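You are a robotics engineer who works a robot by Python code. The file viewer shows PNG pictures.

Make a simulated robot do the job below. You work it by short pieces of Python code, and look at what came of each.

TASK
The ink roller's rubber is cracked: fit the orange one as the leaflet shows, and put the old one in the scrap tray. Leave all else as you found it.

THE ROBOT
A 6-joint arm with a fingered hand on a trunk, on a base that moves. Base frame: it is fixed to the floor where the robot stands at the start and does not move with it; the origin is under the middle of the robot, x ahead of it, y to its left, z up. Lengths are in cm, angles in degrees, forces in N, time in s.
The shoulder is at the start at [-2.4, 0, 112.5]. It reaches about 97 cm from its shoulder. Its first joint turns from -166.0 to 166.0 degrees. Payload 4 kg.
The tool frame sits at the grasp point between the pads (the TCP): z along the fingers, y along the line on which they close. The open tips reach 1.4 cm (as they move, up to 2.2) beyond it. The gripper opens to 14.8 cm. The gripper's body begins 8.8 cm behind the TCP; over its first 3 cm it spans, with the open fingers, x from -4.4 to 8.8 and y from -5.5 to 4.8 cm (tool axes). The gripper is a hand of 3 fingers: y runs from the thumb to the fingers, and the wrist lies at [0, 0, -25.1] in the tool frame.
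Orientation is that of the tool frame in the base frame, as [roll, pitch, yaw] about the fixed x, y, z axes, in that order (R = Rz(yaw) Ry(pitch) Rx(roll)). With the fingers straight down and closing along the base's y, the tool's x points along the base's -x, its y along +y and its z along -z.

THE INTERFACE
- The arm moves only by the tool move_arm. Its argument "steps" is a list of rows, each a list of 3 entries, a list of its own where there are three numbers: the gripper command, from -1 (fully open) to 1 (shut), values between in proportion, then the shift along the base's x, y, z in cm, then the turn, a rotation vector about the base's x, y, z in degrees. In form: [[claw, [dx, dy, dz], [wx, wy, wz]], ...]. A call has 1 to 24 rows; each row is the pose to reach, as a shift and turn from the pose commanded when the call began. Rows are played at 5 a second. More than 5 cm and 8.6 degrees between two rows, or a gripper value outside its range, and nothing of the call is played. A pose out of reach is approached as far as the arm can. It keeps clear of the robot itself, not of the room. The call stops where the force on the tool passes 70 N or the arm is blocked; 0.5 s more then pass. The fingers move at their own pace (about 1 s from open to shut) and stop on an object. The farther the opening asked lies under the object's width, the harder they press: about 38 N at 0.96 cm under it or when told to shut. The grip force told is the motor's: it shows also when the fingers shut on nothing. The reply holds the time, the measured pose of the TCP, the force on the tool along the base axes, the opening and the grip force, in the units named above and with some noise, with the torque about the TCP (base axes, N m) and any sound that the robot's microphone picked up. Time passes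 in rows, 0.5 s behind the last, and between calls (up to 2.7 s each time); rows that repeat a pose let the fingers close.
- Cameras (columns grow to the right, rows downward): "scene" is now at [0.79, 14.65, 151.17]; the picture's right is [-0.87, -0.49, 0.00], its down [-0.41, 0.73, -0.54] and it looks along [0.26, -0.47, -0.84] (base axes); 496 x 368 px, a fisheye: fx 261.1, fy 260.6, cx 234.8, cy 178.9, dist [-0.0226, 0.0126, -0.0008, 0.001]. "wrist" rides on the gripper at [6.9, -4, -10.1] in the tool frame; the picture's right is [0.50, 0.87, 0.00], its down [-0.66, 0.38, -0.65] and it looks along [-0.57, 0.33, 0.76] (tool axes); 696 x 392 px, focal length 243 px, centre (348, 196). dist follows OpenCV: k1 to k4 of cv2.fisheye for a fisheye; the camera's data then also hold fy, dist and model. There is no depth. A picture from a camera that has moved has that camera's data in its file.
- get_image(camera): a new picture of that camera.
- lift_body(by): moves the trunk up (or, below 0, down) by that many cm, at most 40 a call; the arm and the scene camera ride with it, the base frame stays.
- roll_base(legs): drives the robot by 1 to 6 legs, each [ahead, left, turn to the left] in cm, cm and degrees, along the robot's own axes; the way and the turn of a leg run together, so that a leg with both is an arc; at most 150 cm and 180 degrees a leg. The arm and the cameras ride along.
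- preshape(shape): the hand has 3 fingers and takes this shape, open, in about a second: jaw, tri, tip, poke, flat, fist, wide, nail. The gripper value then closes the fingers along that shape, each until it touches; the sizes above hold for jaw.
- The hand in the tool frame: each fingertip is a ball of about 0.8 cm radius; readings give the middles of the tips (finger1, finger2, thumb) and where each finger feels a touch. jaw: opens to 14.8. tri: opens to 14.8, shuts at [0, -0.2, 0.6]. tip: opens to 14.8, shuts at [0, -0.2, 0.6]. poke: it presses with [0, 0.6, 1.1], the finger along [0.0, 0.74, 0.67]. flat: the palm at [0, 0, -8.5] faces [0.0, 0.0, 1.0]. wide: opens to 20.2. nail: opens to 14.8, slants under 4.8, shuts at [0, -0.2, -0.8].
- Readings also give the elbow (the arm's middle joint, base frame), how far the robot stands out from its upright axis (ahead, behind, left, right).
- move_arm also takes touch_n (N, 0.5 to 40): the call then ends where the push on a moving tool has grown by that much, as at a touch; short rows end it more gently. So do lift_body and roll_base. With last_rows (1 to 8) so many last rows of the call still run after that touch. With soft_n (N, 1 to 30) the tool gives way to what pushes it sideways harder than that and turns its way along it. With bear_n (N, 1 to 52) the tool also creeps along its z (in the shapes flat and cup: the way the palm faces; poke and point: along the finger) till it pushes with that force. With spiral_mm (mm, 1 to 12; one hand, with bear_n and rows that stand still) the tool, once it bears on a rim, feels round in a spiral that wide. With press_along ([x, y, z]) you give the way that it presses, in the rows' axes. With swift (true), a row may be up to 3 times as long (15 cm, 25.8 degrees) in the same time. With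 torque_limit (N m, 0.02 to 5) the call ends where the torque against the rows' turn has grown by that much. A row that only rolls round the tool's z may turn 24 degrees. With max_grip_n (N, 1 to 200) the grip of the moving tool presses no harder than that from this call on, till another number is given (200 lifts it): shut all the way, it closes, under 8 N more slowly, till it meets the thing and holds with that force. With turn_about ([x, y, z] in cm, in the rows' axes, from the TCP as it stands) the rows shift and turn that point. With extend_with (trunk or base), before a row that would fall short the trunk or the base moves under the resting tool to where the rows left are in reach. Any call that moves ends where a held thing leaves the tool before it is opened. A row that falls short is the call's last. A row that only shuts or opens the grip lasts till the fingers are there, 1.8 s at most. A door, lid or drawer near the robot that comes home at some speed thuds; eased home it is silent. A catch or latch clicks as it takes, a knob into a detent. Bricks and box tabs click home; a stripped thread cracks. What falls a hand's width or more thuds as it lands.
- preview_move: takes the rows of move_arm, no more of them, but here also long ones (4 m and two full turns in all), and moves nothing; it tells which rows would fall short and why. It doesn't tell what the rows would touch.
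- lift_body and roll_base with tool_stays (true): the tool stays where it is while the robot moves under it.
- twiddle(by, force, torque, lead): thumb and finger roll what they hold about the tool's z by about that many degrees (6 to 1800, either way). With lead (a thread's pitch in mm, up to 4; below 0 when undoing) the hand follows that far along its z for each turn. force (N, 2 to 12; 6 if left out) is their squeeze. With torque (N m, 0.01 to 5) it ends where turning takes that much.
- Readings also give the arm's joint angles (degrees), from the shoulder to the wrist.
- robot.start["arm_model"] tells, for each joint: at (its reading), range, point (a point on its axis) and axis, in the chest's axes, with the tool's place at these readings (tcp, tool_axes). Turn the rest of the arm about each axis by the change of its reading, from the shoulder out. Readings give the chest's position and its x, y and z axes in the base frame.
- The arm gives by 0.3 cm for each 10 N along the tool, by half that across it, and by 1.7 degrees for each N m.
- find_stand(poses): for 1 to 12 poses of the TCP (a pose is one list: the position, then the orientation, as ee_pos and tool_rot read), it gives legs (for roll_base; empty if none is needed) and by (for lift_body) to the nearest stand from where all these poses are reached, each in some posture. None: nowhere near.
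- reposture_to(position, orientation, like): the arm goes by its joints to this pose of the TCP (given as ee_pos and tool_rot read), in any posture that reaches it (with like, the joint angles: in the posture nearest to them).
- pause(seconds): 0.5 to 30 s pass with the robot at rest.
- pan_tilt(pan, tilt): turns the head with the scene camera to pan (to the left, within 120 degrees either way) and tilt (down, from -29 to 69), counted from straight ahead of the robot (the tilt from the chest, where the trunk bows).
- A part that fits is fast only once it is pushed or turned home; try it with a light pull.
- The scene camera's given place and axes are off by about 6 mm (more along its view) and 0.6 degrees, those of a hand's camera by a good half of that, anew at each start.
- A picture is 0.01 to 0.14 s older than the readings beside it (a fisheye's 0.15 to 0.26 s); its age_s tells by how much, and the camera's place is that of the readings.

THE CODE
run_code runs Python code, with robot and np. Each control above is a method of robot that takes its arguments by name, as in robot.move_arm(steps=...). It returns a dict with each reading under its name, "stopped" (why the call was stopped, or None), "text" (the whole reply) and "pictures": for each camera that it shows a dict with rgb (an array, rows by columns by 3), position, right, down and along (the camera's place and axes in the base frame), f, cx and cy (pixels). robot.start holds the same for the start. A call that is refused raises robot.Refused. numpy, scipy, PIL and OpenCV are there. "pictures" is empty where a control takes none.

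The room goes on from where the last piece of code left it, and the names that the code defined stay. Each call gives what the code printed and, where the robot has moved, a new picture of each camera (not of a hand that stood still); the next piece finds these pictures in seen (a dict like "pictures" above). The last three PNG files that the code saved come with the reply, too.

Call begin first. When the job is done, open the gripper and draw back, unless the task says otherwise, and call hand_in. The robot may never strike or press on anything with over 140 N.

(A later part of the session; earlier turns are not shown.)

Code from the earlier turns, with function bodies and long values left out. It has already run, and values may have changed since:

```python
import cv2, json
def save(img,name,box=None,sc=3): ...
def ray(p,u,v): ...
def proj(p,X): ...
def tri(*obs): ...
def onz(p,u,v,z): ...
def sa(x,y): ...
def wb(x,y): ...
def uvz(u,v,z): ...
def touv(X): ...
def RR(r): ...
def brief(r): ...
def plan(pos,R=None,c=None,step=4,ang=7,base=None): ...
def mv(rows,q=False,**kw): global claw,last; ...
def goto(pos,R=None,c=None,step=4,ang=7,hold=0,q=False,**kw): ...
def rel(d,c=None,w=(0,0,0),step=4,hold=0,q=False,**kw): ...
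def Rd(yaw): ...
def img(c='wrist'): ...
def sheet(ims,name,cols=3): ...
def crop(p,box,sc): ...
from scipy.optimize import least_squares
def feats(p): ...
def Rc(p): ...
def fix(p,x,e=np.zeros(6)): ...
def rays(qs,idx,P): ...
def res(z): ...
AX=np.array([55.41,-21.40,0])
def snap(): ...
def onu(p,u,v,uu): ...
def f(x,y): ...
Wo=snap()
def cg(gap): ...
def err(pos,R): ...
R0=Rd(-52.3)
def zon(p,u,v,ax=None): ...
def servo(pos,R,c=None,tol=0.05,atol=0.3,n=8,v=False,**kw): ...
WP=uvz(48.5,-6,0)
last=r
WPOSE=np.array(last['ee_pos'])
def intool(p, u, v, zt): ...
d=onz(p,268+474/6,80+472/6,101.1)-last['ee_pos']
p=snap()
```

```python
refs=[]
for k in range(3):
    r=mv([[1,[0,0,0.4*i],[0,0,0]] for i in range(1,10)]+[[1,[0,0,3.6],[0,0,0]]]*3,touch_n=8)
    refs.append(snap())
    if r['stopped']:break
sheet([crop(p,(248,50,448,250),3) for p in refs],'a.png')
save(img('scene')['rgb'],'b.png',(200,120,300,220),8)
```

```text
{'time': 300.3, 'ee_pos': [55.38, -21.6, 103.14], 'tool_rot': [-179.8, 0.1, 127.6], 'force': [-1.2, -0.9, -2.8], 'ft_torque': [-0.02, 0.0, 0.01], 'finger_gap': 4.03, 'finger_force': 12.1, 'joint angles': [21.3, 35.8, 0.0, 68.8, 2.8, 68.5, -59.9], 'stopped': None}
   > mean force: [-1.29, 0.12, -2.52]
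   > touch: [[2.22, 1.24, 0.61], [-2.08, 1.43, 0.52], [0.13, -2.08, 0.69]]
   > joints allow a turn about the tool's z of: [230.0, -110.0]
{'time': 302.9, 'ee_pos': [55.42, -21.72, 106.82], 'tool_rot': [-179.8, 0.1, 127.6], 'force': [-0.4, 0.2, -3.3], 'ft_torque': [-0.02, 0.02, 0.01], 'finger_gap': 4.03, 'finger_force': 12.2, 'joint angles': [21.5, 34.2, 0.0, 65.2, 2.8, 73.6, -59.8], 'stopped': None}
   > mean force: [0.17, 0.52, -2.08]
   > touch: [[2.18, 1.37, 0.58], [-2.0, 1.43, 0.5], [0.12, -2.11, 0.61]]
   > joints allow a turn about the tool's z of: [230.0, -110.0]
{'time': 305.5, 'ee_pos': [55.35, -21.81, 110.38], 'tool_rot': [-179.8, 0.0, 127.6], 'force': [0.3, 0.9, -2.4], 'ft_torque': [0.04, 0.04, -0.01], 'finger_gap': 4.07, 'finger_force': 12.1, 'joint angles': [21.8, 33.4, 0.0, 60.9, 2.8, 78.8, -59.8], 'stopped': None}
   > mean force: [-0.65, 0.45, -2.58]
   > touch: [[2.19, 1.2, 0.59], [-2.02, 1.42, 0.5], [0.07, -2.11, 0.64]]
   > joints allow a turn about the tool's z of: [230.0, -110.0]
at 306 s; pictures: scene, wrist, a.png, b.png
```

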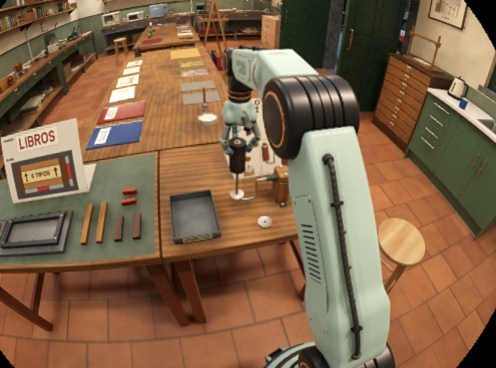

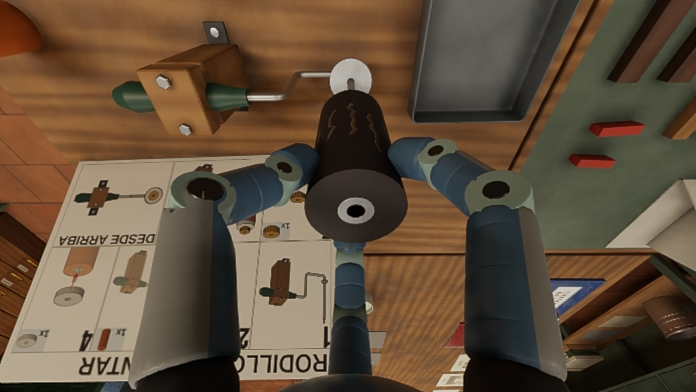

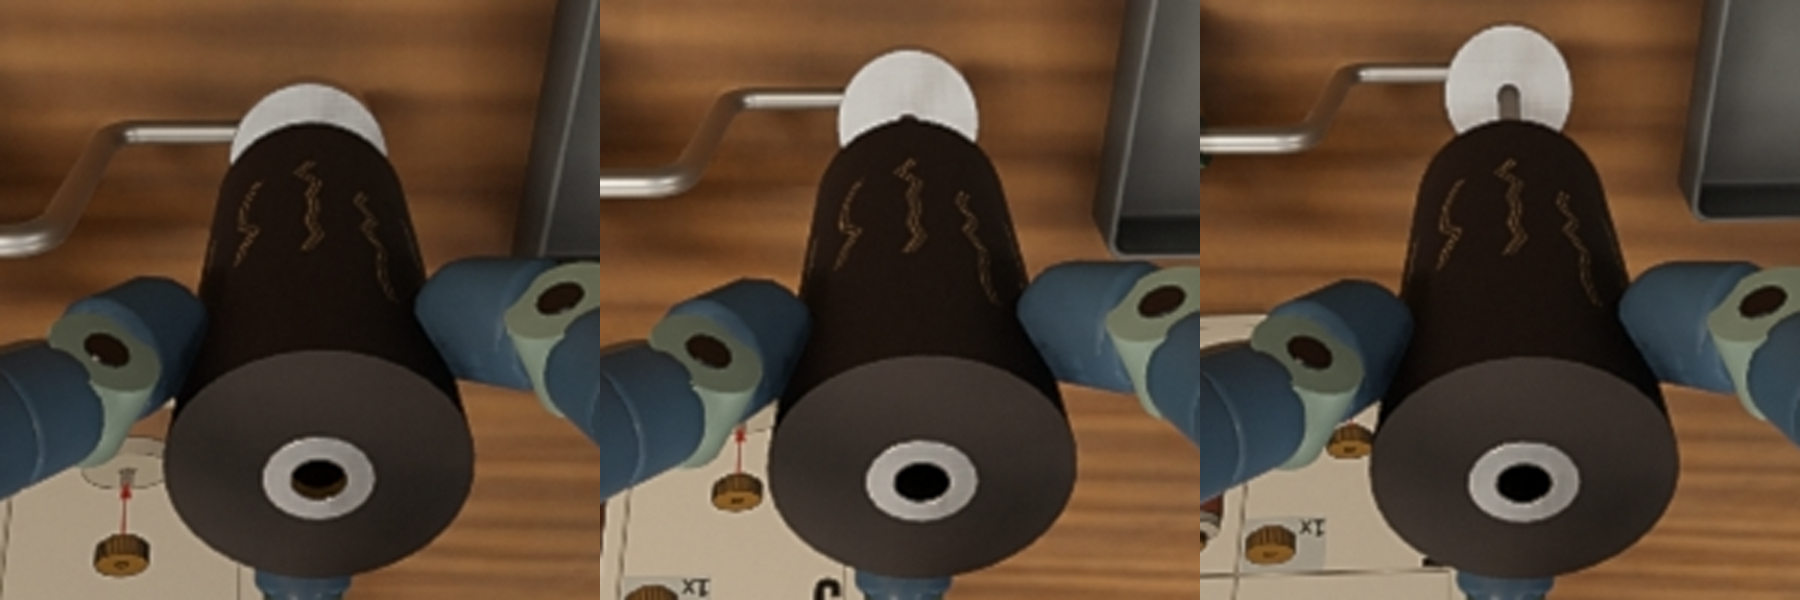

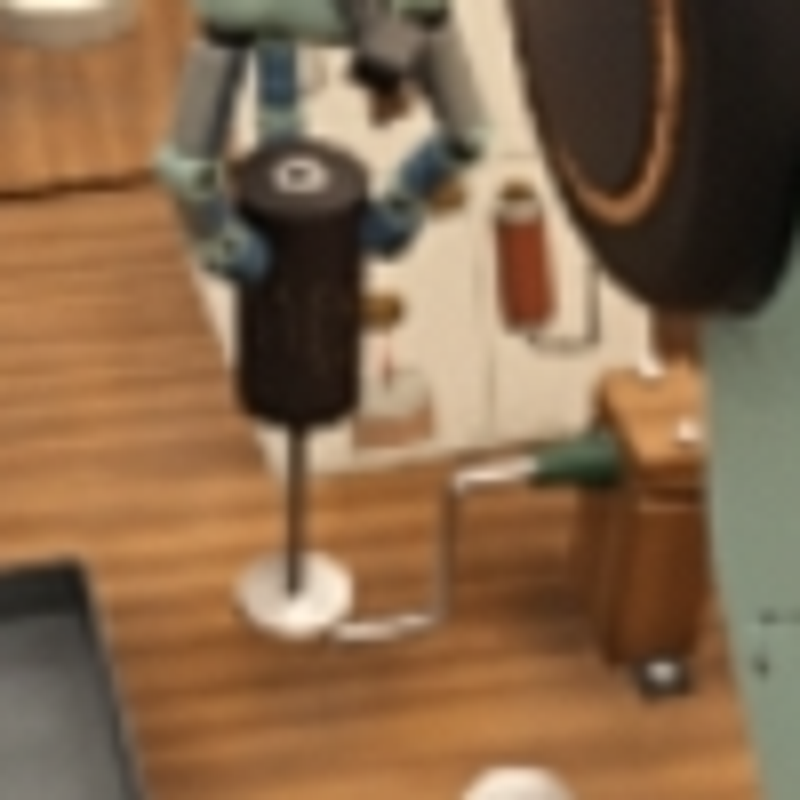

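```python
r=mv([[1,[0,0,0.3*i],[0,0,0]] for i in range(1,4)]+[[1,[0,0,0.9],[0,0,0]]]*3,touch_n=8);refs.append(snap())
r=mv([[1,[0,0,0.4*i],[0,0,0]] for i in range(1,11)]+[[1,[0,0,4],[0,0,0]]]*2,touch_n=8);refs.append(snap())
assert not r['stopped']
TP=uvz(56.5,16.5,0)
goto(TP+[0,0,115],R0,step=2.5,q=True)
goto(TP+[0,0,101],R0,step=2.5,hold=2)
```

```text
{'time': 306.9, 'ee_pos': [55.24, -21.87, 111.42], 'tool_rot': [-179.8, 0.1, 127.6], 'force': [-1.1, 0.7, -2.7], 'ft_torque': [-0.02, -0.02, 0.02], 'finger_gap': 4.12, 'finger_force': 11.7, 'joint angles': [21.8, 33.2, 0.0, 59.6, 2.7, 80.3, -59.8], 'stopped': None}
   > mean force: [-0.27, 0.01, -2.45]
   > touch: [[2.3, 1.32, 0.61], [-2.04, 1.51, 0.55], [0.14, -2.05, 0.57]]
   > joints allow a turn about the tool's z of: [230.0, -110.0]
{'time': 309.5, 'ee_pos': [55.51, -21.58, 115.25], 'tool_rot': [-179.8, 0.1, 127.6], 'force': [0.1, -0.1, -2.9], 'ft_torque': [0.02, -0.01, 0.02], 'finger_gap': 4.11, 'finger_force': 12.0, 'joint angles': [21.8, 33.4, 0.0, 52.8, 2.7, 86.9, -59.5], 'stopped': None}
   > mean force: [-0.14, -0.53, -2.17]
   > touch: [[2.31, 1.28, 0.66], [-2.02, 1.55, 0.52], [0.13, -1.93, 0.6]]
   > joints allow a turn about the tool's z of: [230.0, -110.0]
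{'time': 313.1, 'ee_pos': [58.21, -6.32, 101.14], 'tool_rot': [179.8, -0.1, 127.8], 'force': [0.9, 0.2, -2.7], 'ft_torque': [-0.04, 0.01, 0.02], 'finger_gap': 4.14, 'finger_force': 12.3, 'joint angles': [6.2, 35.0, 0.0, 72.7, 1.1, 64.7, -44.3], 'stopped': None}
   > mean force: [0.34, 0.41, -3.22]
   > touch: [[2.17, 1.34, 0.63], [-2.04, 1.51, 0.51], [0.07, -2.06, 0.5]]
   > joints allow a turn about the tool's z of: [210.0, -120.0]
at 313 s; pictures: scene, wrist
```

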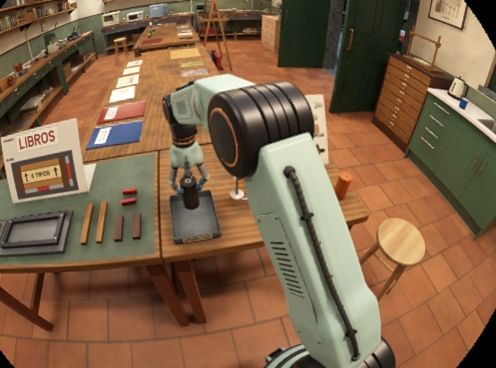

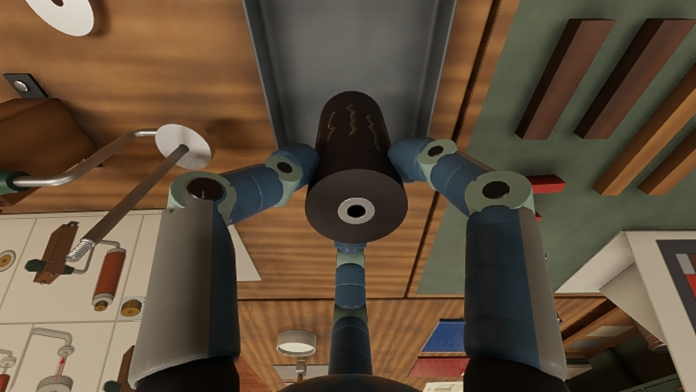

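```python
goto(TP+[0,0,96.3],R0,step=1.2,hold=1,touch_n=4)
r=mv([[1,[0,0,-0.12*i],[0,0,0]] for i in range(1,22)],touch_n=3.5)
for i in range(6):
    r=mv([[1,[0,0,-0.06],[0,0,0]]]*4,q=True);print(r['ee_pos'],r['mean force'])
    if r['mean force'][2]>-0.3:break
```

```text
{'time': 315.6, 'ee_pos': [58.77, -5.99, 96.36], 'tool_rot': [-179.7, 0.0, 127.7], 'force': [0.7, -0.4, -3.2], 'ft_torque': [0.01, -0.02, -0.01], 'finger_gap': 4.14, 'finger_force': 11.7, 'joint angles': [5.7, 38.9, 0.0, 73.8, 0.7, 59.9, -43.7], 'stopped': None}
   > touch: [[2.25, 1.28, 0.61], [-2.03, 1.49, 0.52], [0.16, -2.02, 0.47]]
   > joints allow a turn about the tool's z of: [210.0, -120.0]
{'time': 318.8, 'ee_pos': [58.61, -6.04, 95.03], 'tool_rot': [-179.7, 0.0, 127.7], 'force': [-0.6, -0.3, -1.8], 'ft_torque': [-0.03, 0.01, 0.03], 'finger_gap': 4.03, 'finger_force': 11.9, 'joint angles': [5.7, 39.7, 0.0, 74.6, 0.8, 58.2, -43.7], 'stopped': "stopped in row 13: the force on the tool changed by as much as was asked; the commanded pose now lies on the row's line, as far along as the tool got"}
   > touch: [[2.21, 1.3, 0.54], [-1.93, 1.52, 0.48], [0.16, -2.0, 0.6]]
   > joints allow a turn about the tool's z of: [210.0, -120.0]
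   > stopped in row 13: the force on the tool changed by as much as was asked; the commanded pose now lies on the row's line, as far along as the tool got
[58.65, -6.05, 95.03] [-0.62, 0.4, -0.39]
[58.65, -6.06, 95.03] [-0.74, 0.31, -0.49]
[58.66, -6.16, 94.96] [0.11, 1.33, 1.45]
at 321 s; pictures: scene, wrist
```

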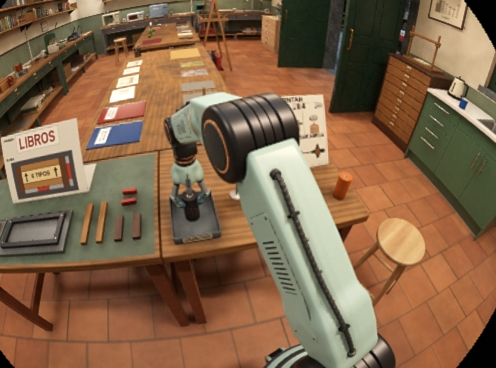

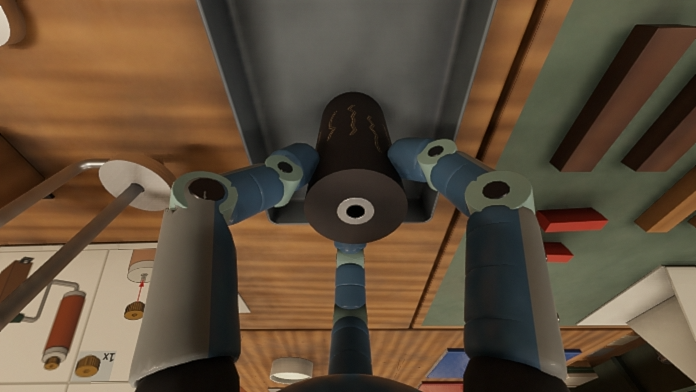

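```python
mv([[cg(g),[0,0,0],[0,0,0]] for g in (4.3,4.6,5,5.5,6.2,7,7.2)],q=True)
rel([0,0,5],step=1,hold=1,q=True)
p=snap();save(p['rgb'],'a.png',None,1.5)
goto(TP+[0,0,110],R0,q=True)
OP=onz(Wo,248+462/5,20+574/5,96.1);print(OP,touv(OP));OP[2]=0
goto(uvz(54,-10,110),R0,q=True)
goto(OP+[0,0,110],R0,q=True)
goto(OP+[0,0,101],R0,q=True)
servo(OP+[0,0,99],R0,tol=0.08)
p=snap();save(p['rgb'],'b.png',(268,80,428,240),6);print((proj(p,OP+[0,0,96.1])-[268,80])*6)
```

```text
[ 36.27 -55.71  96.1 ] [ 54.7  -37.78  96.1 ]
servo err [-0.05  0.1  -0.2 ] [-0.04 -0.28 -0.  ] F [-0.4, -0.3, -0.6] n 7
[493.58871695 466.95893207]
at 336 s; pictures: scene, wrist, a.png, b.png
```

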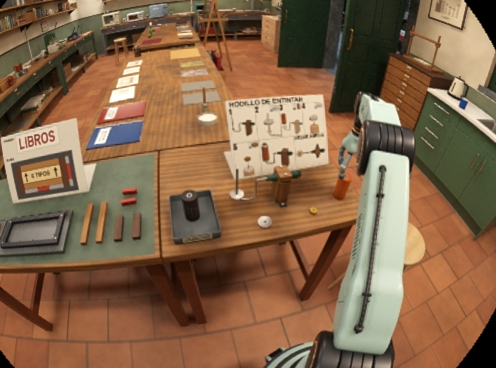

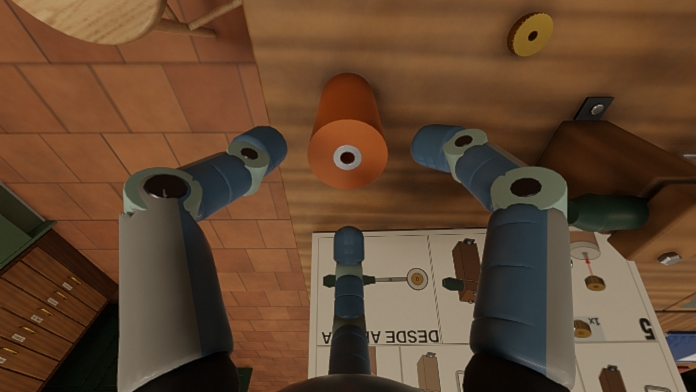

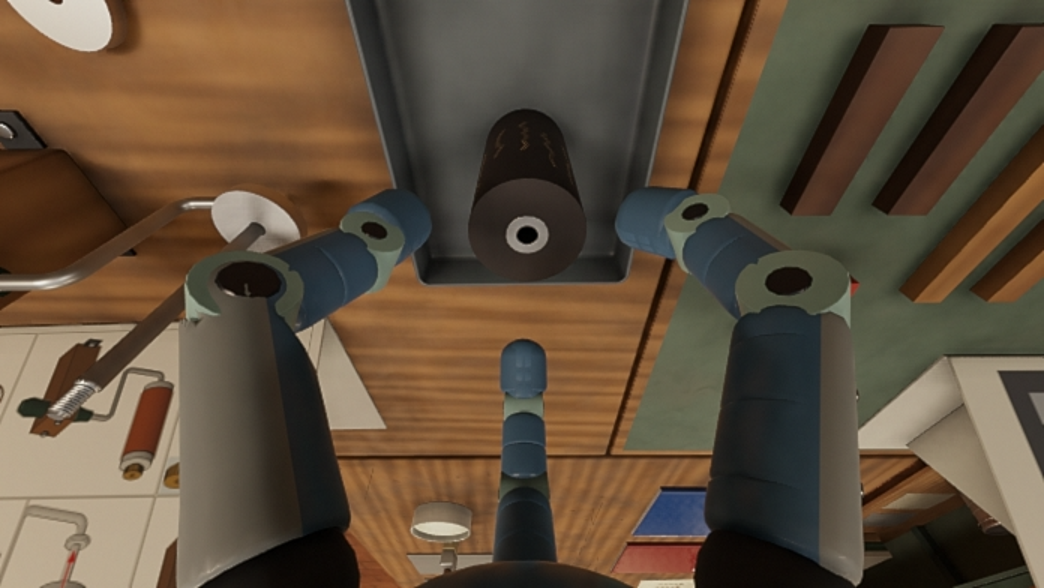

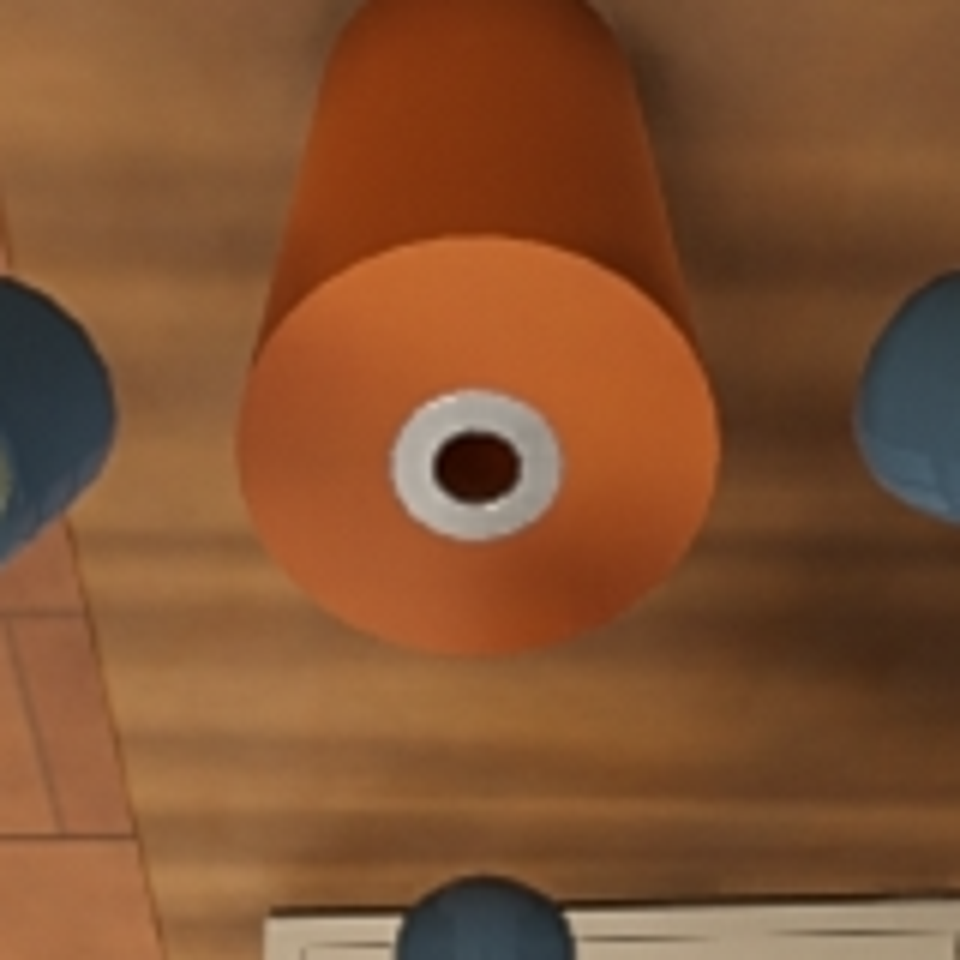

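```python
def hub(p,guess,rad=30):
    im=p['rgb'].astype(float);x0,y0=int(guess[0]-rad),int(guess[1]-rad)
    c=cv2.resize(im[y0:y0+2*rad,x0:x0+2*rad],None,fx=4,fy=4,interpolation=cv2.INTER_LINEAR)
    m=((c[...,2]/np.maximum(c[...,0],1)>0.6)&(c.sum(2)>200)).astype(np.uint8)
    cs,_=cv2.findContours(m,cv2.RETR_EXTERNAL,cv2.CHAIN_APPROX_NONE)
    k=min([k for k in cs if len(k)>100],key=lambda k:np.linalg.norm(k[:,0].mean(0)-rad*4))
    return np.array([x0,y0])+(k[:,0]+.5)/4
def circ(p,pts,z):
    P=np.array([(lambda o,d:o+d*(z-o[2])/d[2])(*ray(p,*q)) for q in pts])[:,:2]
    A=np.c_[2*P,np.ones(len(P))];s_=np.linalg.lstsq(A,(P**2).sum(1),rcond=None)[0]
    return np.r_[s_[:2],z],np.sqrt(s_[2]+s_[:2]@s_[:2])
X,rr=circ(p,hub(p,proj(p,OP+[0,0,96.1]),22),96.1);print(X,rr)
d=X-last['ee_pos'];d[2]=94.7-last['ee_pos'][2]
rel(d,step=0.6,hold=2,touch_n=4,q=True)
for i in range(5):
    p=snap();X,rr=circ(p,hub(p,proj(p,X),27),96.1);d=X-last['ee_pos'];d[2]=94.7-last['ee_pos'][2];print(X.round(2),rr.round(2),d.round(2),last['tool_rot'])
    if np.abs(d[:2]).max()<0.06:break
    rel(d*0.7,hold=2,q=True)
save(p['rgb'],'a.png',(268,100,428,260),6)
```

```text
[ 36.21493669 -55.88950824  96.1       ] 0.8968648581665746
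[ 36.35 -55.89  96.1 ] 0.91 [ 0.37 -0.11  0.21] [-179.8, -0.3, 127.7]
[ 36.31 -55.85  96.1 ] 0.91 [ 0.09 -0.09  0.2 ] [-179.8, -0.2, 127.7]
[ 36.23 -55.77  96.1 ] 0.9 [-0.26  0.19 -0.03] [-179.8, -0.3, 127.7]
[ 36.2 -55.7  96.1] 0.9 [-0.1   0.08 -0.18] [-179.8, -0.2, 127.7]
[ 36.34 -55.85  96.1 ] 0.91 [ 0.12 -0.13  0.07] [-179.8, -0.3, 127.7]
at 342 s; pictures: scene, wrist, a.png
```

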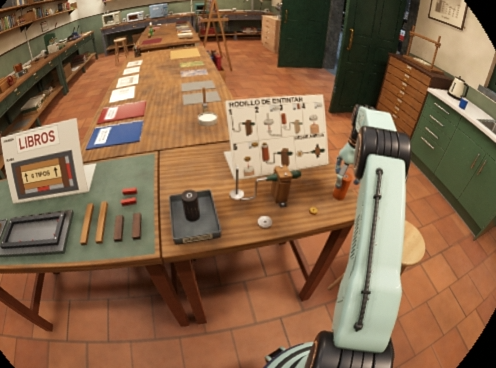

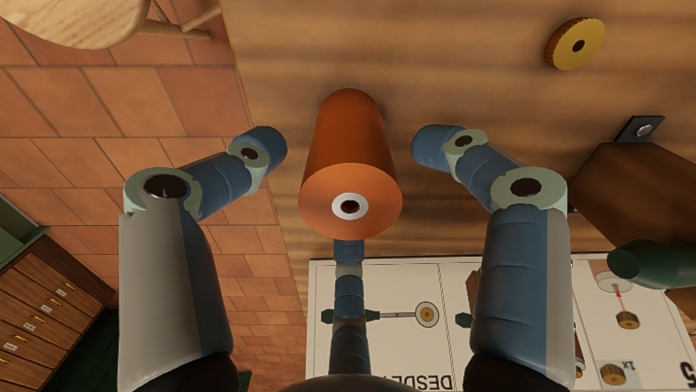

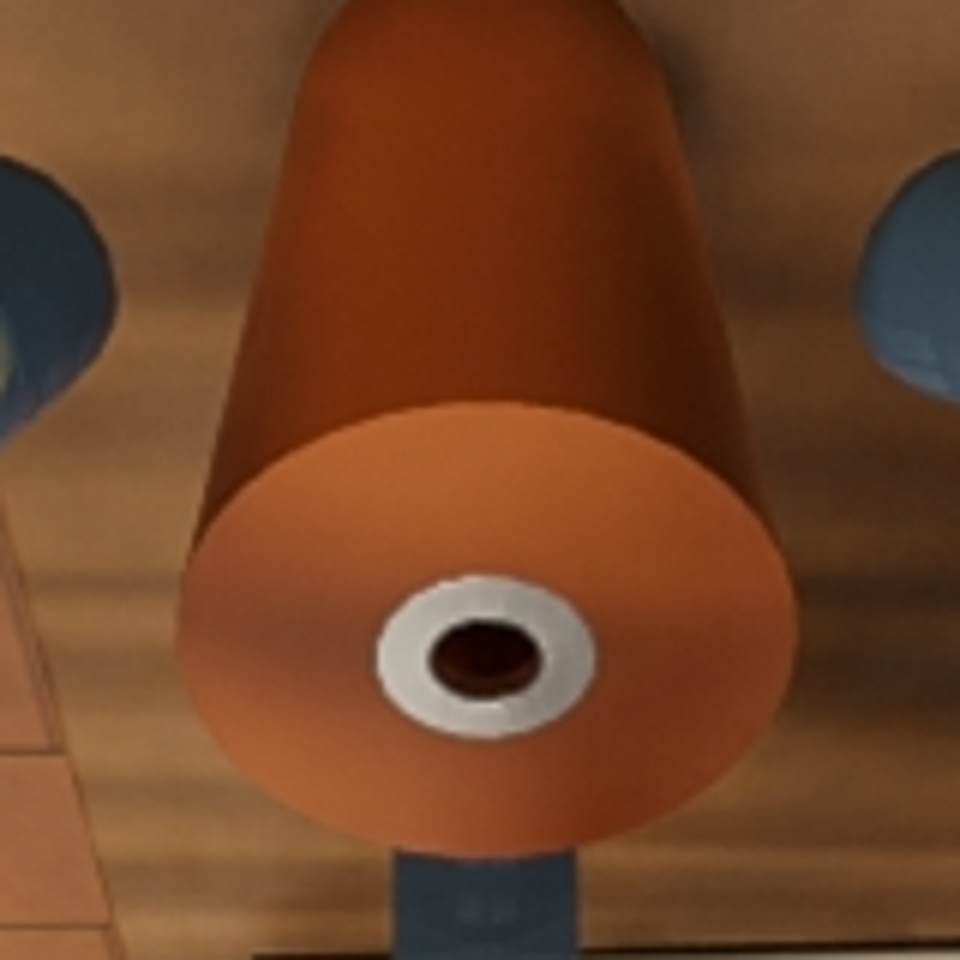

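```python
r=mv([[cg(6),[0,0,0],[0,0,0]]]*2+[[1,[0,0,0],[0,0,0]]]*4,max_grip_n=6,q=True)
r=mv([[1,[0,0,0],[0,0,0]]]*4,max_grip_n=14)
Po0=snap()
rel([0,0,3],step=0.5,hold=3)
Po1=snap()
sheet([crop(q,(268,75,428,255),5) for q in (Po0,Po1)],'a.png',2)
```

```text
{'time': 345.2, 'ee_pos': [36.29, -55.81, 94.57], 'tool_rot': [-179.8, -0.3, 127.7], 'force': [-0.9, -0.2, -0.4], 'ft_torque': [-0.03, 0.03, 0.04], 'finger_gap': 4.29, 'finger_force': 14.1, 'joint angles': [56.1, 55.5, 0.0, 50.5, 6.5, 70.0, -95.8], 'stopped': None}
   > mean force: [-0.7, -0.03, 0.03]
   > touch: [[2.1, 1.25, 0.56], [-1.86, 1.34, 0.5], [0.11, -2.22, 0.64]]
   > joints allow a turn about the tool's z of: [260.0, -70.0]
{'time': 347.1, 'ee_pos': [36.3, -55.87, 97.68], 'tool_rot': [-179.8, -0.2, 127.7], 'force': [0.7, 0.4, -2.3], 'ft_torque': [-0.01, 0.02, 0.02], 'finger_gap': 4.29, 'finger_force': 14.2, 'joint angles': [56.3, 53.7, 0.0, 48.9, 6.4, 73.3, -95.7], 'stopped': None}
   > mean force: [0.09, -0.01, -2.16]
   > touch: [[2.17, 1.18, 0.58], [-1.88, 1.27, 0.55], [0.12, -2.29, 0.58]]
   > joints allow a turn about the tool's z of: [260.0, -70.0]
at 347 s; pictures: scene, wrist, a.png
```

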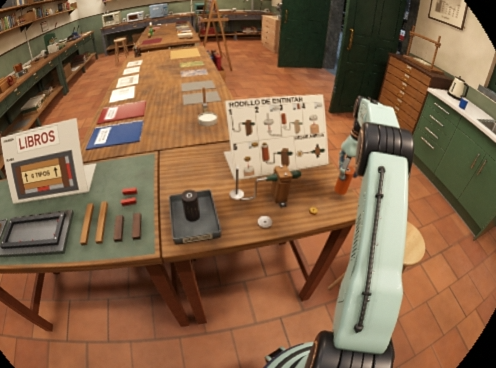

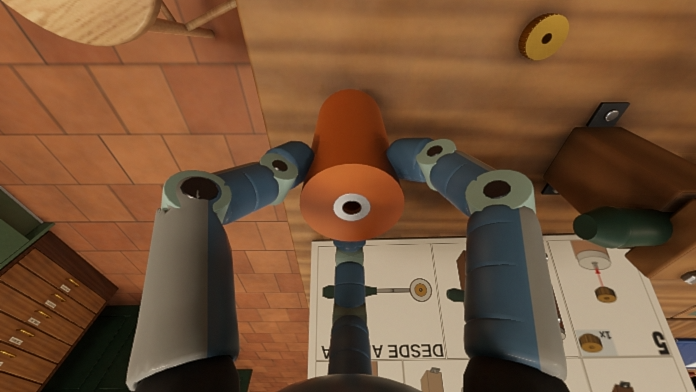

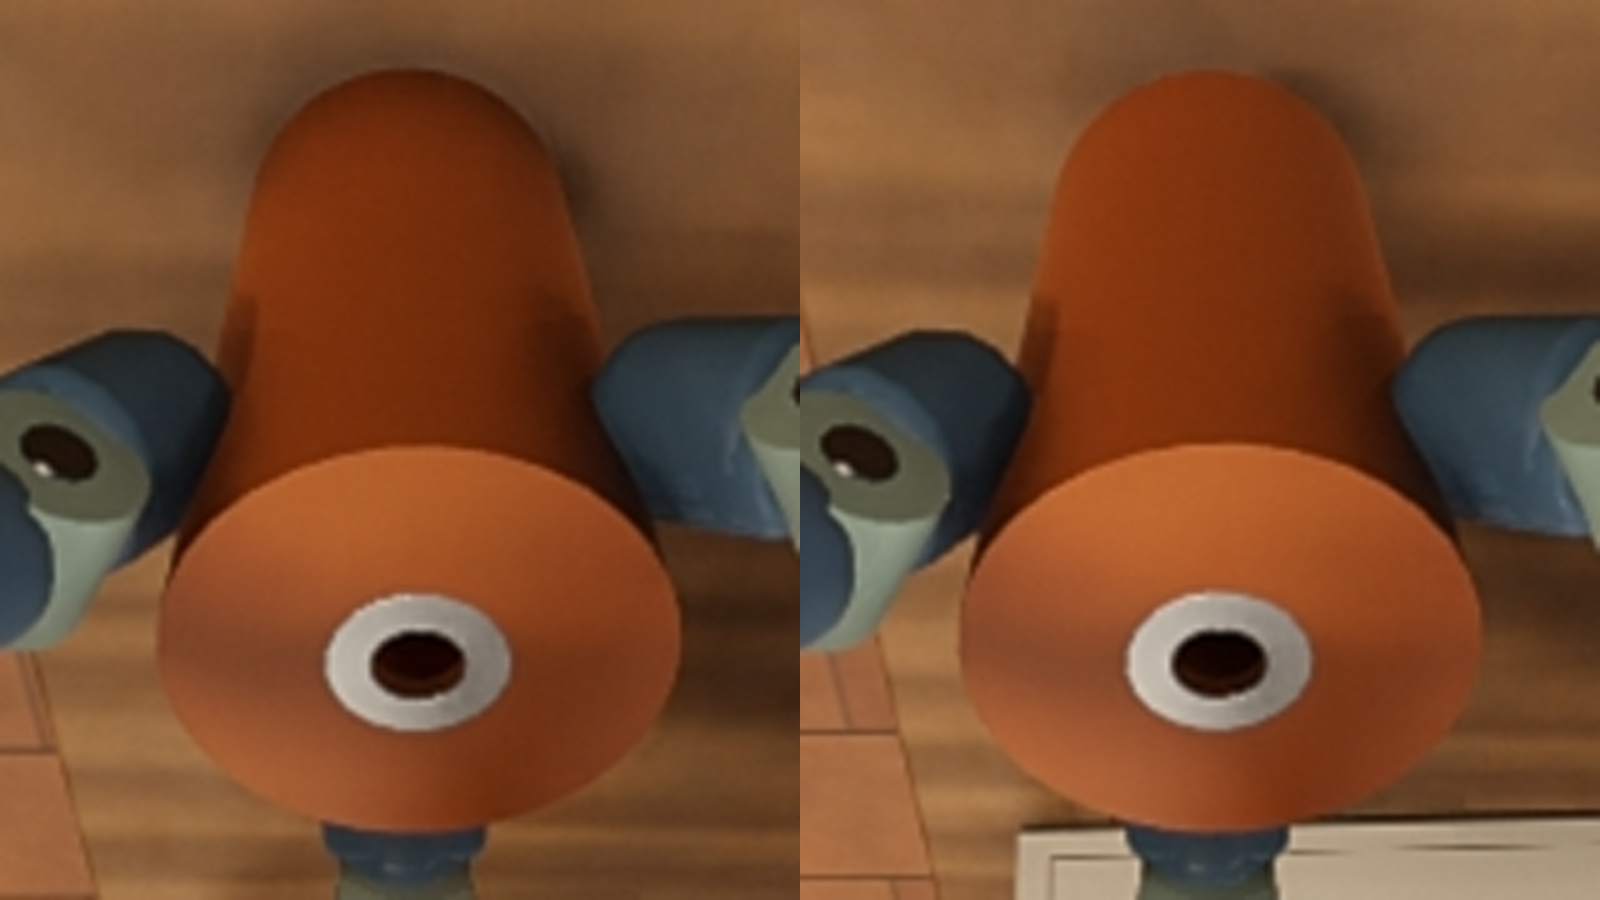

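```python
goto(OP+[0,0,115],R0,step=3,q=True)
goto(AX+[0,0,115.5],R0,step=3,hold=1,q=True)
goto(AX+[0,0,112.6],R0,step=0.8,hold=3,touch_n=3)
p=snap()
sheet([crop(q,(308,45,398,135),9) for q in (refs[3],p)],'a.png',2)
```

```text
{'time': 354.3, 'ee_pos': [55.26, -21.32, 112.74], 'tool_rot': [179.8, 0.2, 127.8], 'force': [-1.0, 0.0, -2.6], 'ft_torque': [0.01, 0.04, 0.01], 'finger_gap': 4.31, 'finger_force': 13.8, 'joint angles': [21.6, 32.4, 0.0, 58.8, 3.1, 81.5, -59.6], 'stopped': None}
   > mean force: [0.09, -0.11, -2.66]
   > touch: [[2.23, 1.23, 0.63], [-1.82, 1.3, 0.48], [0.06, -2.29, 0.59]]
   > joints allow a turn about the tool's z of: [230.0, -110.0]
at 354 s; pictures: scene, wrist, a.png
```

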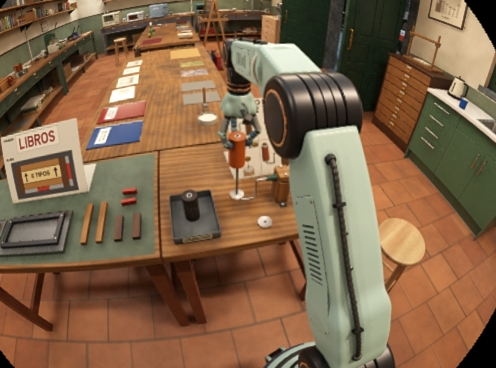

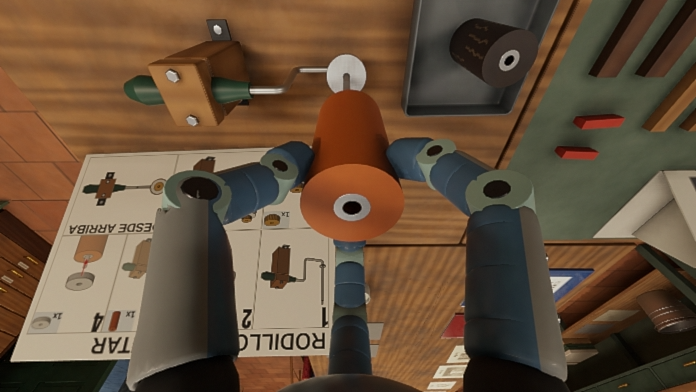

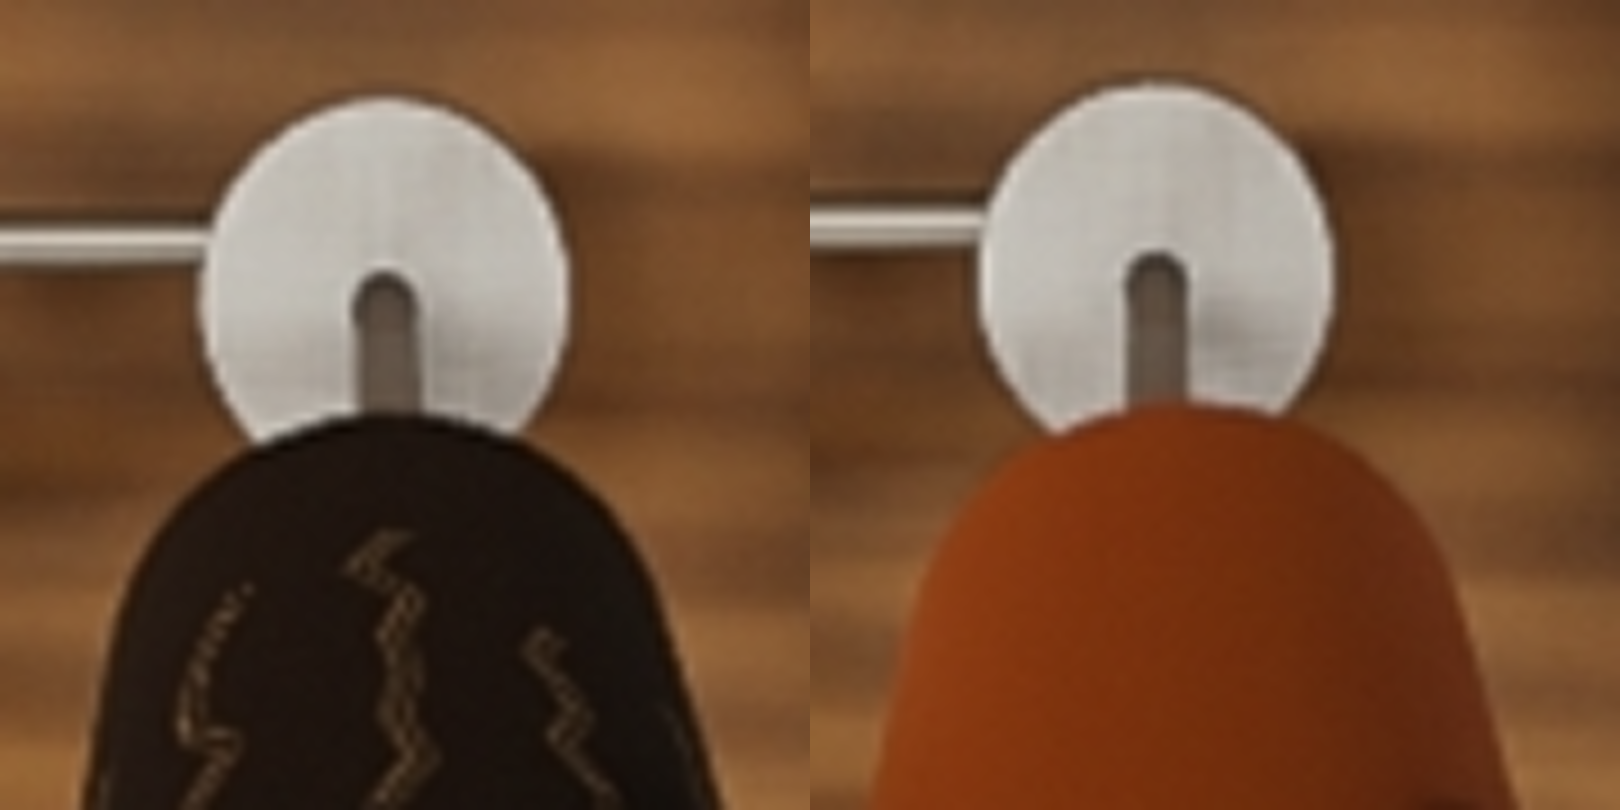

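```python
from scipy.ndimage import map_coordinates
def projn(p,P):
    c=(P-p['position'])@Rc(p);return np.c_[348+p['f']*c[:,0]/c[:,2],196+p['f']*c[:,1]/c[:,2]]
def fitrim(p,c0,r,angs,w=0.5,it=3,free=False):
    # circle of radius r at height c0[2]; angles counted from the direction to the camera
    c=np.array(c0,float);im=p['rgb'].astype(float)
    for k in range(it):
        a0=np.arctan2(*(p['position']-c)[1::-1]);pts=[]
        rs=np.linspace(r-w,r+w,41)
        for a in np.radians(angs)+a0:
            e=np.array([np.cos(a),np.sin(a),0]);q=projn(p,c+rs[:,None]*e)-0.5
            v=np.array([map_coordinates(im[...,j],[q[:,1],q[:,0]],order=3,prefilter=False) for j in range(3)]).T
            g=np.linalg.norm(np.gradient(v,axis=0),axis=1);i=g.argmax();m=g>0.6*g[i];m&=abs(np.arange(41)-i)<10
            pts.append((c+e*(rs[m]@g[m]/g[m].sum()))[:2])
        pts=np.array(pts)
        so=least_squares(lambda z:np.linalg.norm(pts-z[:2],axis=1)-(z[2] if free else r),np.r_[c[:2],r],loss='cauchy',f_scale=0.03)
        c[:2]=so.x[:2];w=max(w*0.7,0.25)
        if free:r=so.x[2]
    return c.round(2),round(r,2),round(float(np.median(abs(so.fun))),3)
def align(p,drop):
    a=fitrim(p,AX+[0,0,91.05],2.35,np.linspace(-110,110,30),free=True)
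    b=fitrim(p,p['ee']-[0,0,drop],2.5,np.linspace(-65,65,30))
    d=a[0]-b[0];d[2]=0;print(a,b,'offset',d,touv(d));return d
for q in refs[2:4]:align(q,8.55)
align(p,8.47)
```

```text
(array([ 55.45, -21.44,  91.05]), np.float64(2.39), 0.009) (array([ 55.49, -21.5 , 101.83]), 2.5, 0.011) offset [-0.04  0.06  0.  ] [-0.06  0.04  0.  ]
(array([ 55.55, -21.43,  91.05]), np.float64(2.38), 0.006) (array([ 55.66, -21.54, 102.87]), 2.5, 0.004) offset [-0.11  0.11  0.  ] [-0.14  0.06  0.  ]
(array([ 55.39, -21.5 ,  91.05]), np.float64(2.39), 0.007) (array([ 55.37, -21.21, 104.27]), 2.5, 0.007) offset [ 0.02 -0.29  0.  ] [ 0.13 -0.26  0.  ]
at 354 s; pictures: none, as the robot has not moved
```

```python
Rg=Po0['R']
for i in range(7):
    d=align(p,8.47)-np.array([-0.04,0.05,0]);w=(Rg*RR(last).inv()).as_rotvec(degrees=True)
    print(d.round(2),w.round(2),last['ee_pos'])
    if np.abs(d).max()<0.06 and i>0:break
    d[2]=112.3-last['ee_pos'][2]
    mv([[1,(d*0.7).tolist(),(w*0.6).tolist()]]*3,q=True,turn_about=[0,0,-8.5]);p=snap()
```

```text
(array([ 55.39, -21.5 ,  91.05]), np.float64(2.39), 0.007) (array([ 55.37, -21.21, 104.27]), 2.5, 0.007) offset [ 0.02 -0.29  0.  ] [ 0.13 -0.26  0.  ]
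[ 0.06 -0.34  0.  ] [ 0.15  0.62 -0.1 ] [55.26, -21.32, 112.74]
(array([ 55.48, -21.38,  91.05]), np.float64(2.38), 0.006) (array([ 55.42, -21.27, 104.1 ]), 2.5, 0.007) offset [ 0.06 -0.11  0.  ] [ 0.1  -0.08  0.  ]
[ 0.1  -0.16  0.  ] [0.08 0.06 0.  ] [55.47, -21.42, 112.57]
(array([ 55.54, -21.42,  91.05]), np.float64(2.4), 0.008) (array([ 55.54, -21.45, 103.67]), 2.5, 0.007) offset [0.   0.03 0.  ] [-0.01  0.03  0.  ]
[ 0.04 -0.02  0.  ] [0.08 0.06 0.  ] [55.46, -21.6, 112.14]
at 356 s; pictures: scene, wrist
```

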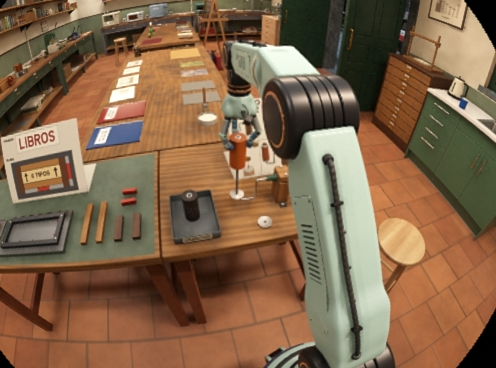

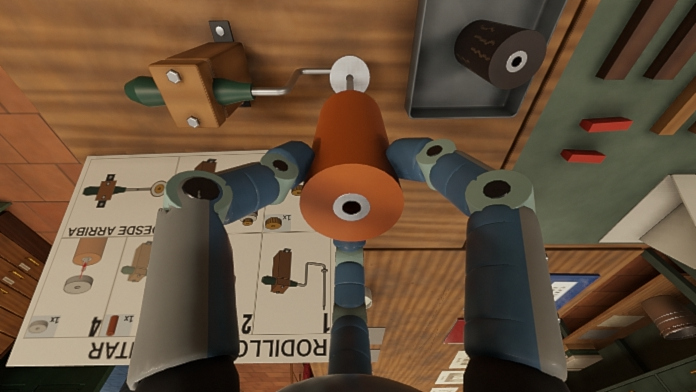

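```python
r=mv([[1,[0,0,-0.12*i],[0,0,0]] for i in range(1,21)]+[[1,[0,0,-2.4],[0,0,0]]]*2,touch_n=3)
p=snap();align(p,8.47)
```

```text
{'time': 360.3, 'ee_pos': [55.4, -21.57, 109.78], 'tool_rot': [-179.8, -0.2, 127.7], 'force': [-0.6, 0.1, -1.7], 'ft_torque': [0.0, 0.0, 0.01], 'finger_gap': 4.23, 'finger_force': 13.8, 'joint angles': [21.5, 33.5, 0.0, 61.8, 2.7, 78.0, -59.6], 'stopped': None}
   > mean force: [-0.11, 0.24, -1.82]
   > touch: [[2.18, 1.17, 0.61], [-1.95, 1.31, 0.49], [0.08, -2.3, 0.55]]
   > joints allow a turn about the tool's z of: [230.0, -110.0]
(array([ 55.41, -21.44,  91.05]), np.float64(2.38), 0.006) (array([ 55.3 , -21.34, 101.31]), 2.5, 0.006) offset [ 0.11 -0.1   0.  ] [ 0.14 -0.05  0.  ]
at 360 s; pictures: scene, wrist
```

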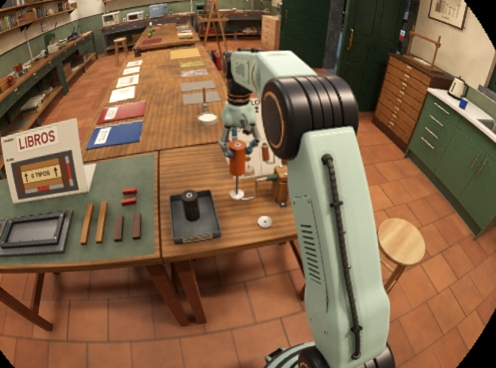

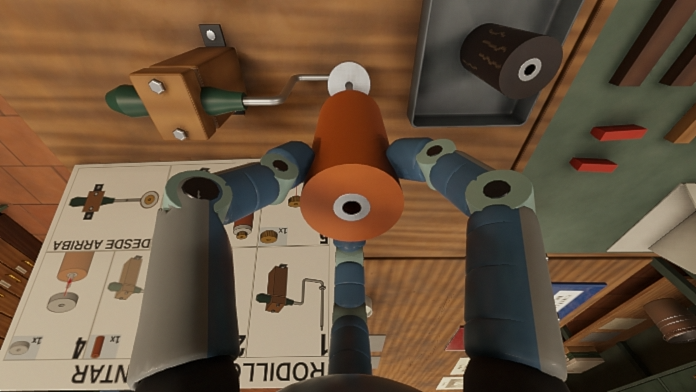

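```python
for k in range(2):
    r=mv([[1,[0.002*i,0,-0.25*i],[0,0,0]] for i in range(1,20)]+[[1,[0.04,0,-4.75],[0,0,0]]]*2,touch_n=5)
    if r['stopped']:break
else:
    r=mv([[1,[0,0,-0.1*i],[0,0,0]] for i in range(1,15)],touch_n=4)
p=snap();save(p['rgb'],'a.png',(268,75,428,255),5)
```

```text
{'time': 364.7, 'ee_pos': [55.49, -21.54, 105.1], 'tool_rot': [-179.8, -0.3, 127.7], 'force': [-1.6, -0.1, -2.9], 'ft_torque': [0.02, -0.02, 0.03], 'finger_gap': 4.25, 'finger_force': 14.1, 'joint angles': [21.3, 35.3, 0.0, 66.4, 2.7, 71.6, -59.7], 'stopped': None}
   > mean force: [-0.07, -0.08, -1.9]
   > touch: [[2.23, 1.27, 0.59], [-1.88, 1.26, 0.5], [0.15, -2.24, 0.63]]
   > joints allow a turn about the tool's z of: [230.0, -110.0]
{'time': 369.1, 'ee_pos': [55.41, -21.53, 100.21], 'tool_rot': [-179.8, -0.3, 127.7], 'force': [0.3, -0.1, -1.7], 'ft_torque': [-0.04, -0.02, 0.0], 'finger_gap': 4.25, 'finger_force': 14.3, 'joint angles': [21.1, 37.5, 0.0, 70.4, 2.9, 65.3, -59.9], 'stopped': None}
   > mean force: [-0.12, -0.28, -1.89]
   > touch: [[2.19, 1.36, 0.58], [-1.9, 1.32, 0.44], [0.11, -2.24, 0.61]]
   > joints allow a turn about the tool's z of: [230.0, -110.0]
{'time': 371.5, 'ee_pos': [55.49, -21.68, 99.58], 'tool_rot': [-179.8, -0.3, 127.7], 'force': [-0.5, -0.3, -1.1], 'ft_torque': [-0.01, -0.01, -0.01], 'finger_gap': 4.24, 'finger_force': 14.1, 'joint angles': [21.1, 38.0, 0.0, 70.5, 2.9, 64.8, -59.9], 'stopped': "stopped in row 9: the force on the tool changed by as much as was asked; the commanded pose now lies on the row's line, as far along as the tool got"}
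   > touch: [[2.21, 1.19, 0.59], [-1.82, 1.2, 0.47], [0.0, -2.34, 0.63]]
   > joints allow a turn about the tool's z of: [230.0, -110.0]
   > stopped in row 9: the force on the tool changed by as much as was asked; the commanded pose now lies on the row's line, as far along as the tool got
at 372 s; pictures: scene, wrist, a.png
```

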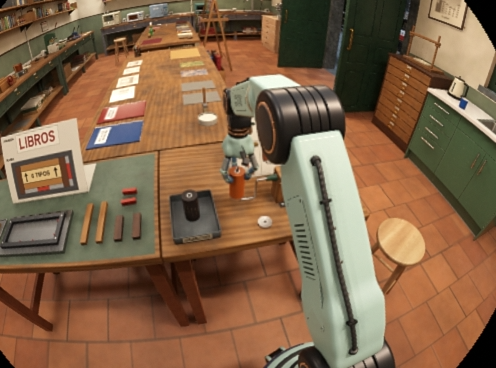

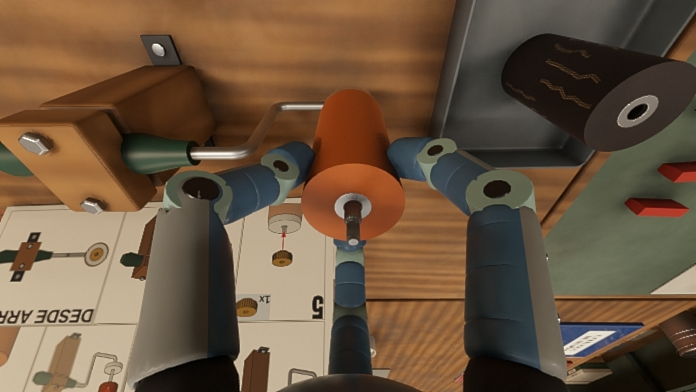

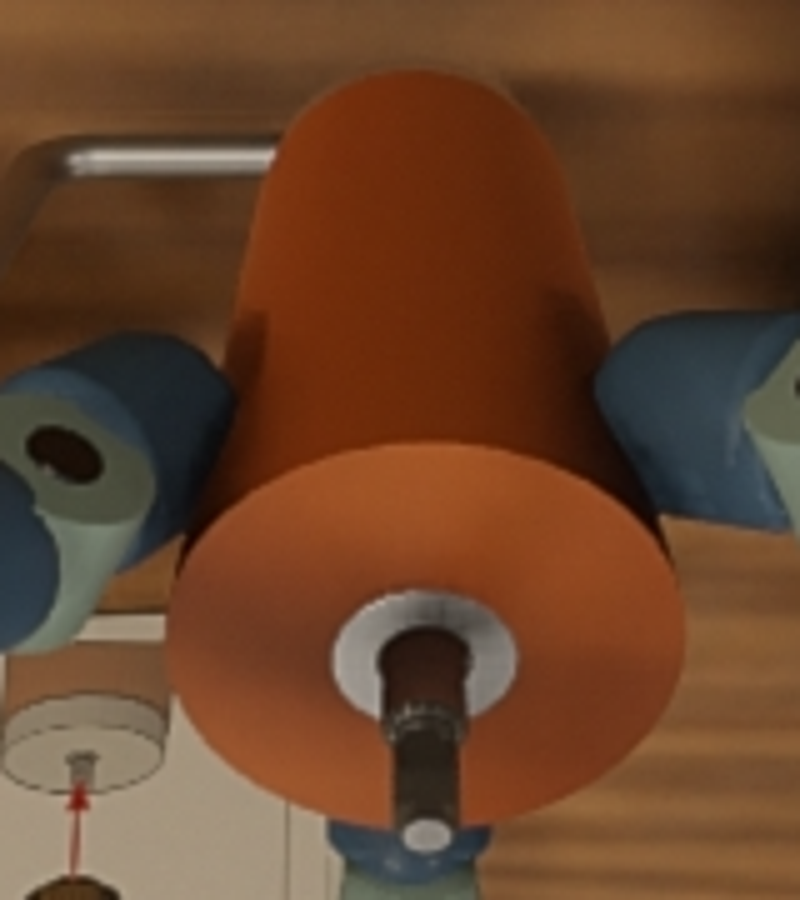

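```python
mv([[cg(g),[0,0,0],[0,0,0]] for g in (4.4,4.7,5,5.5,6.2,6.6,6.6)],q=True)
rel([0,0,5],step=1,hold=2,q=True)
p=snap();save(p['rgb'],'a.png',(268,75,428,235),5)
rel([0,0,4],q=True)
WP=np.r_[WPOSE[:2],0]
goto(WP+[0,0,108],R0,step=3,q=True)
goto(WP+[0,0,91],R0,step=3,q=True)
servo(WP+[0,0,89.3],R0,cg(6.2),tol=0.1)
p=snap();print(fitrim(p,WP+[0,0,87.15],2.35,np.linspace(0,350,40),free=True),last['ee_pos'])
save(p['rgb'],'b.png',(268,90,428,250),5)
```

```text
servo err [-0.01  0.06  0.04] [ 0.12 -0.16  0.  ] F [0.5, -0.7, 0.1] n 7
(array([ 42.97, -23.99,  87.15]), np.float64(2.4), 0.005) [42.79, -24.08, 89.26]
at 384 s; pictures: scene, wrist, a.png, b.png
```

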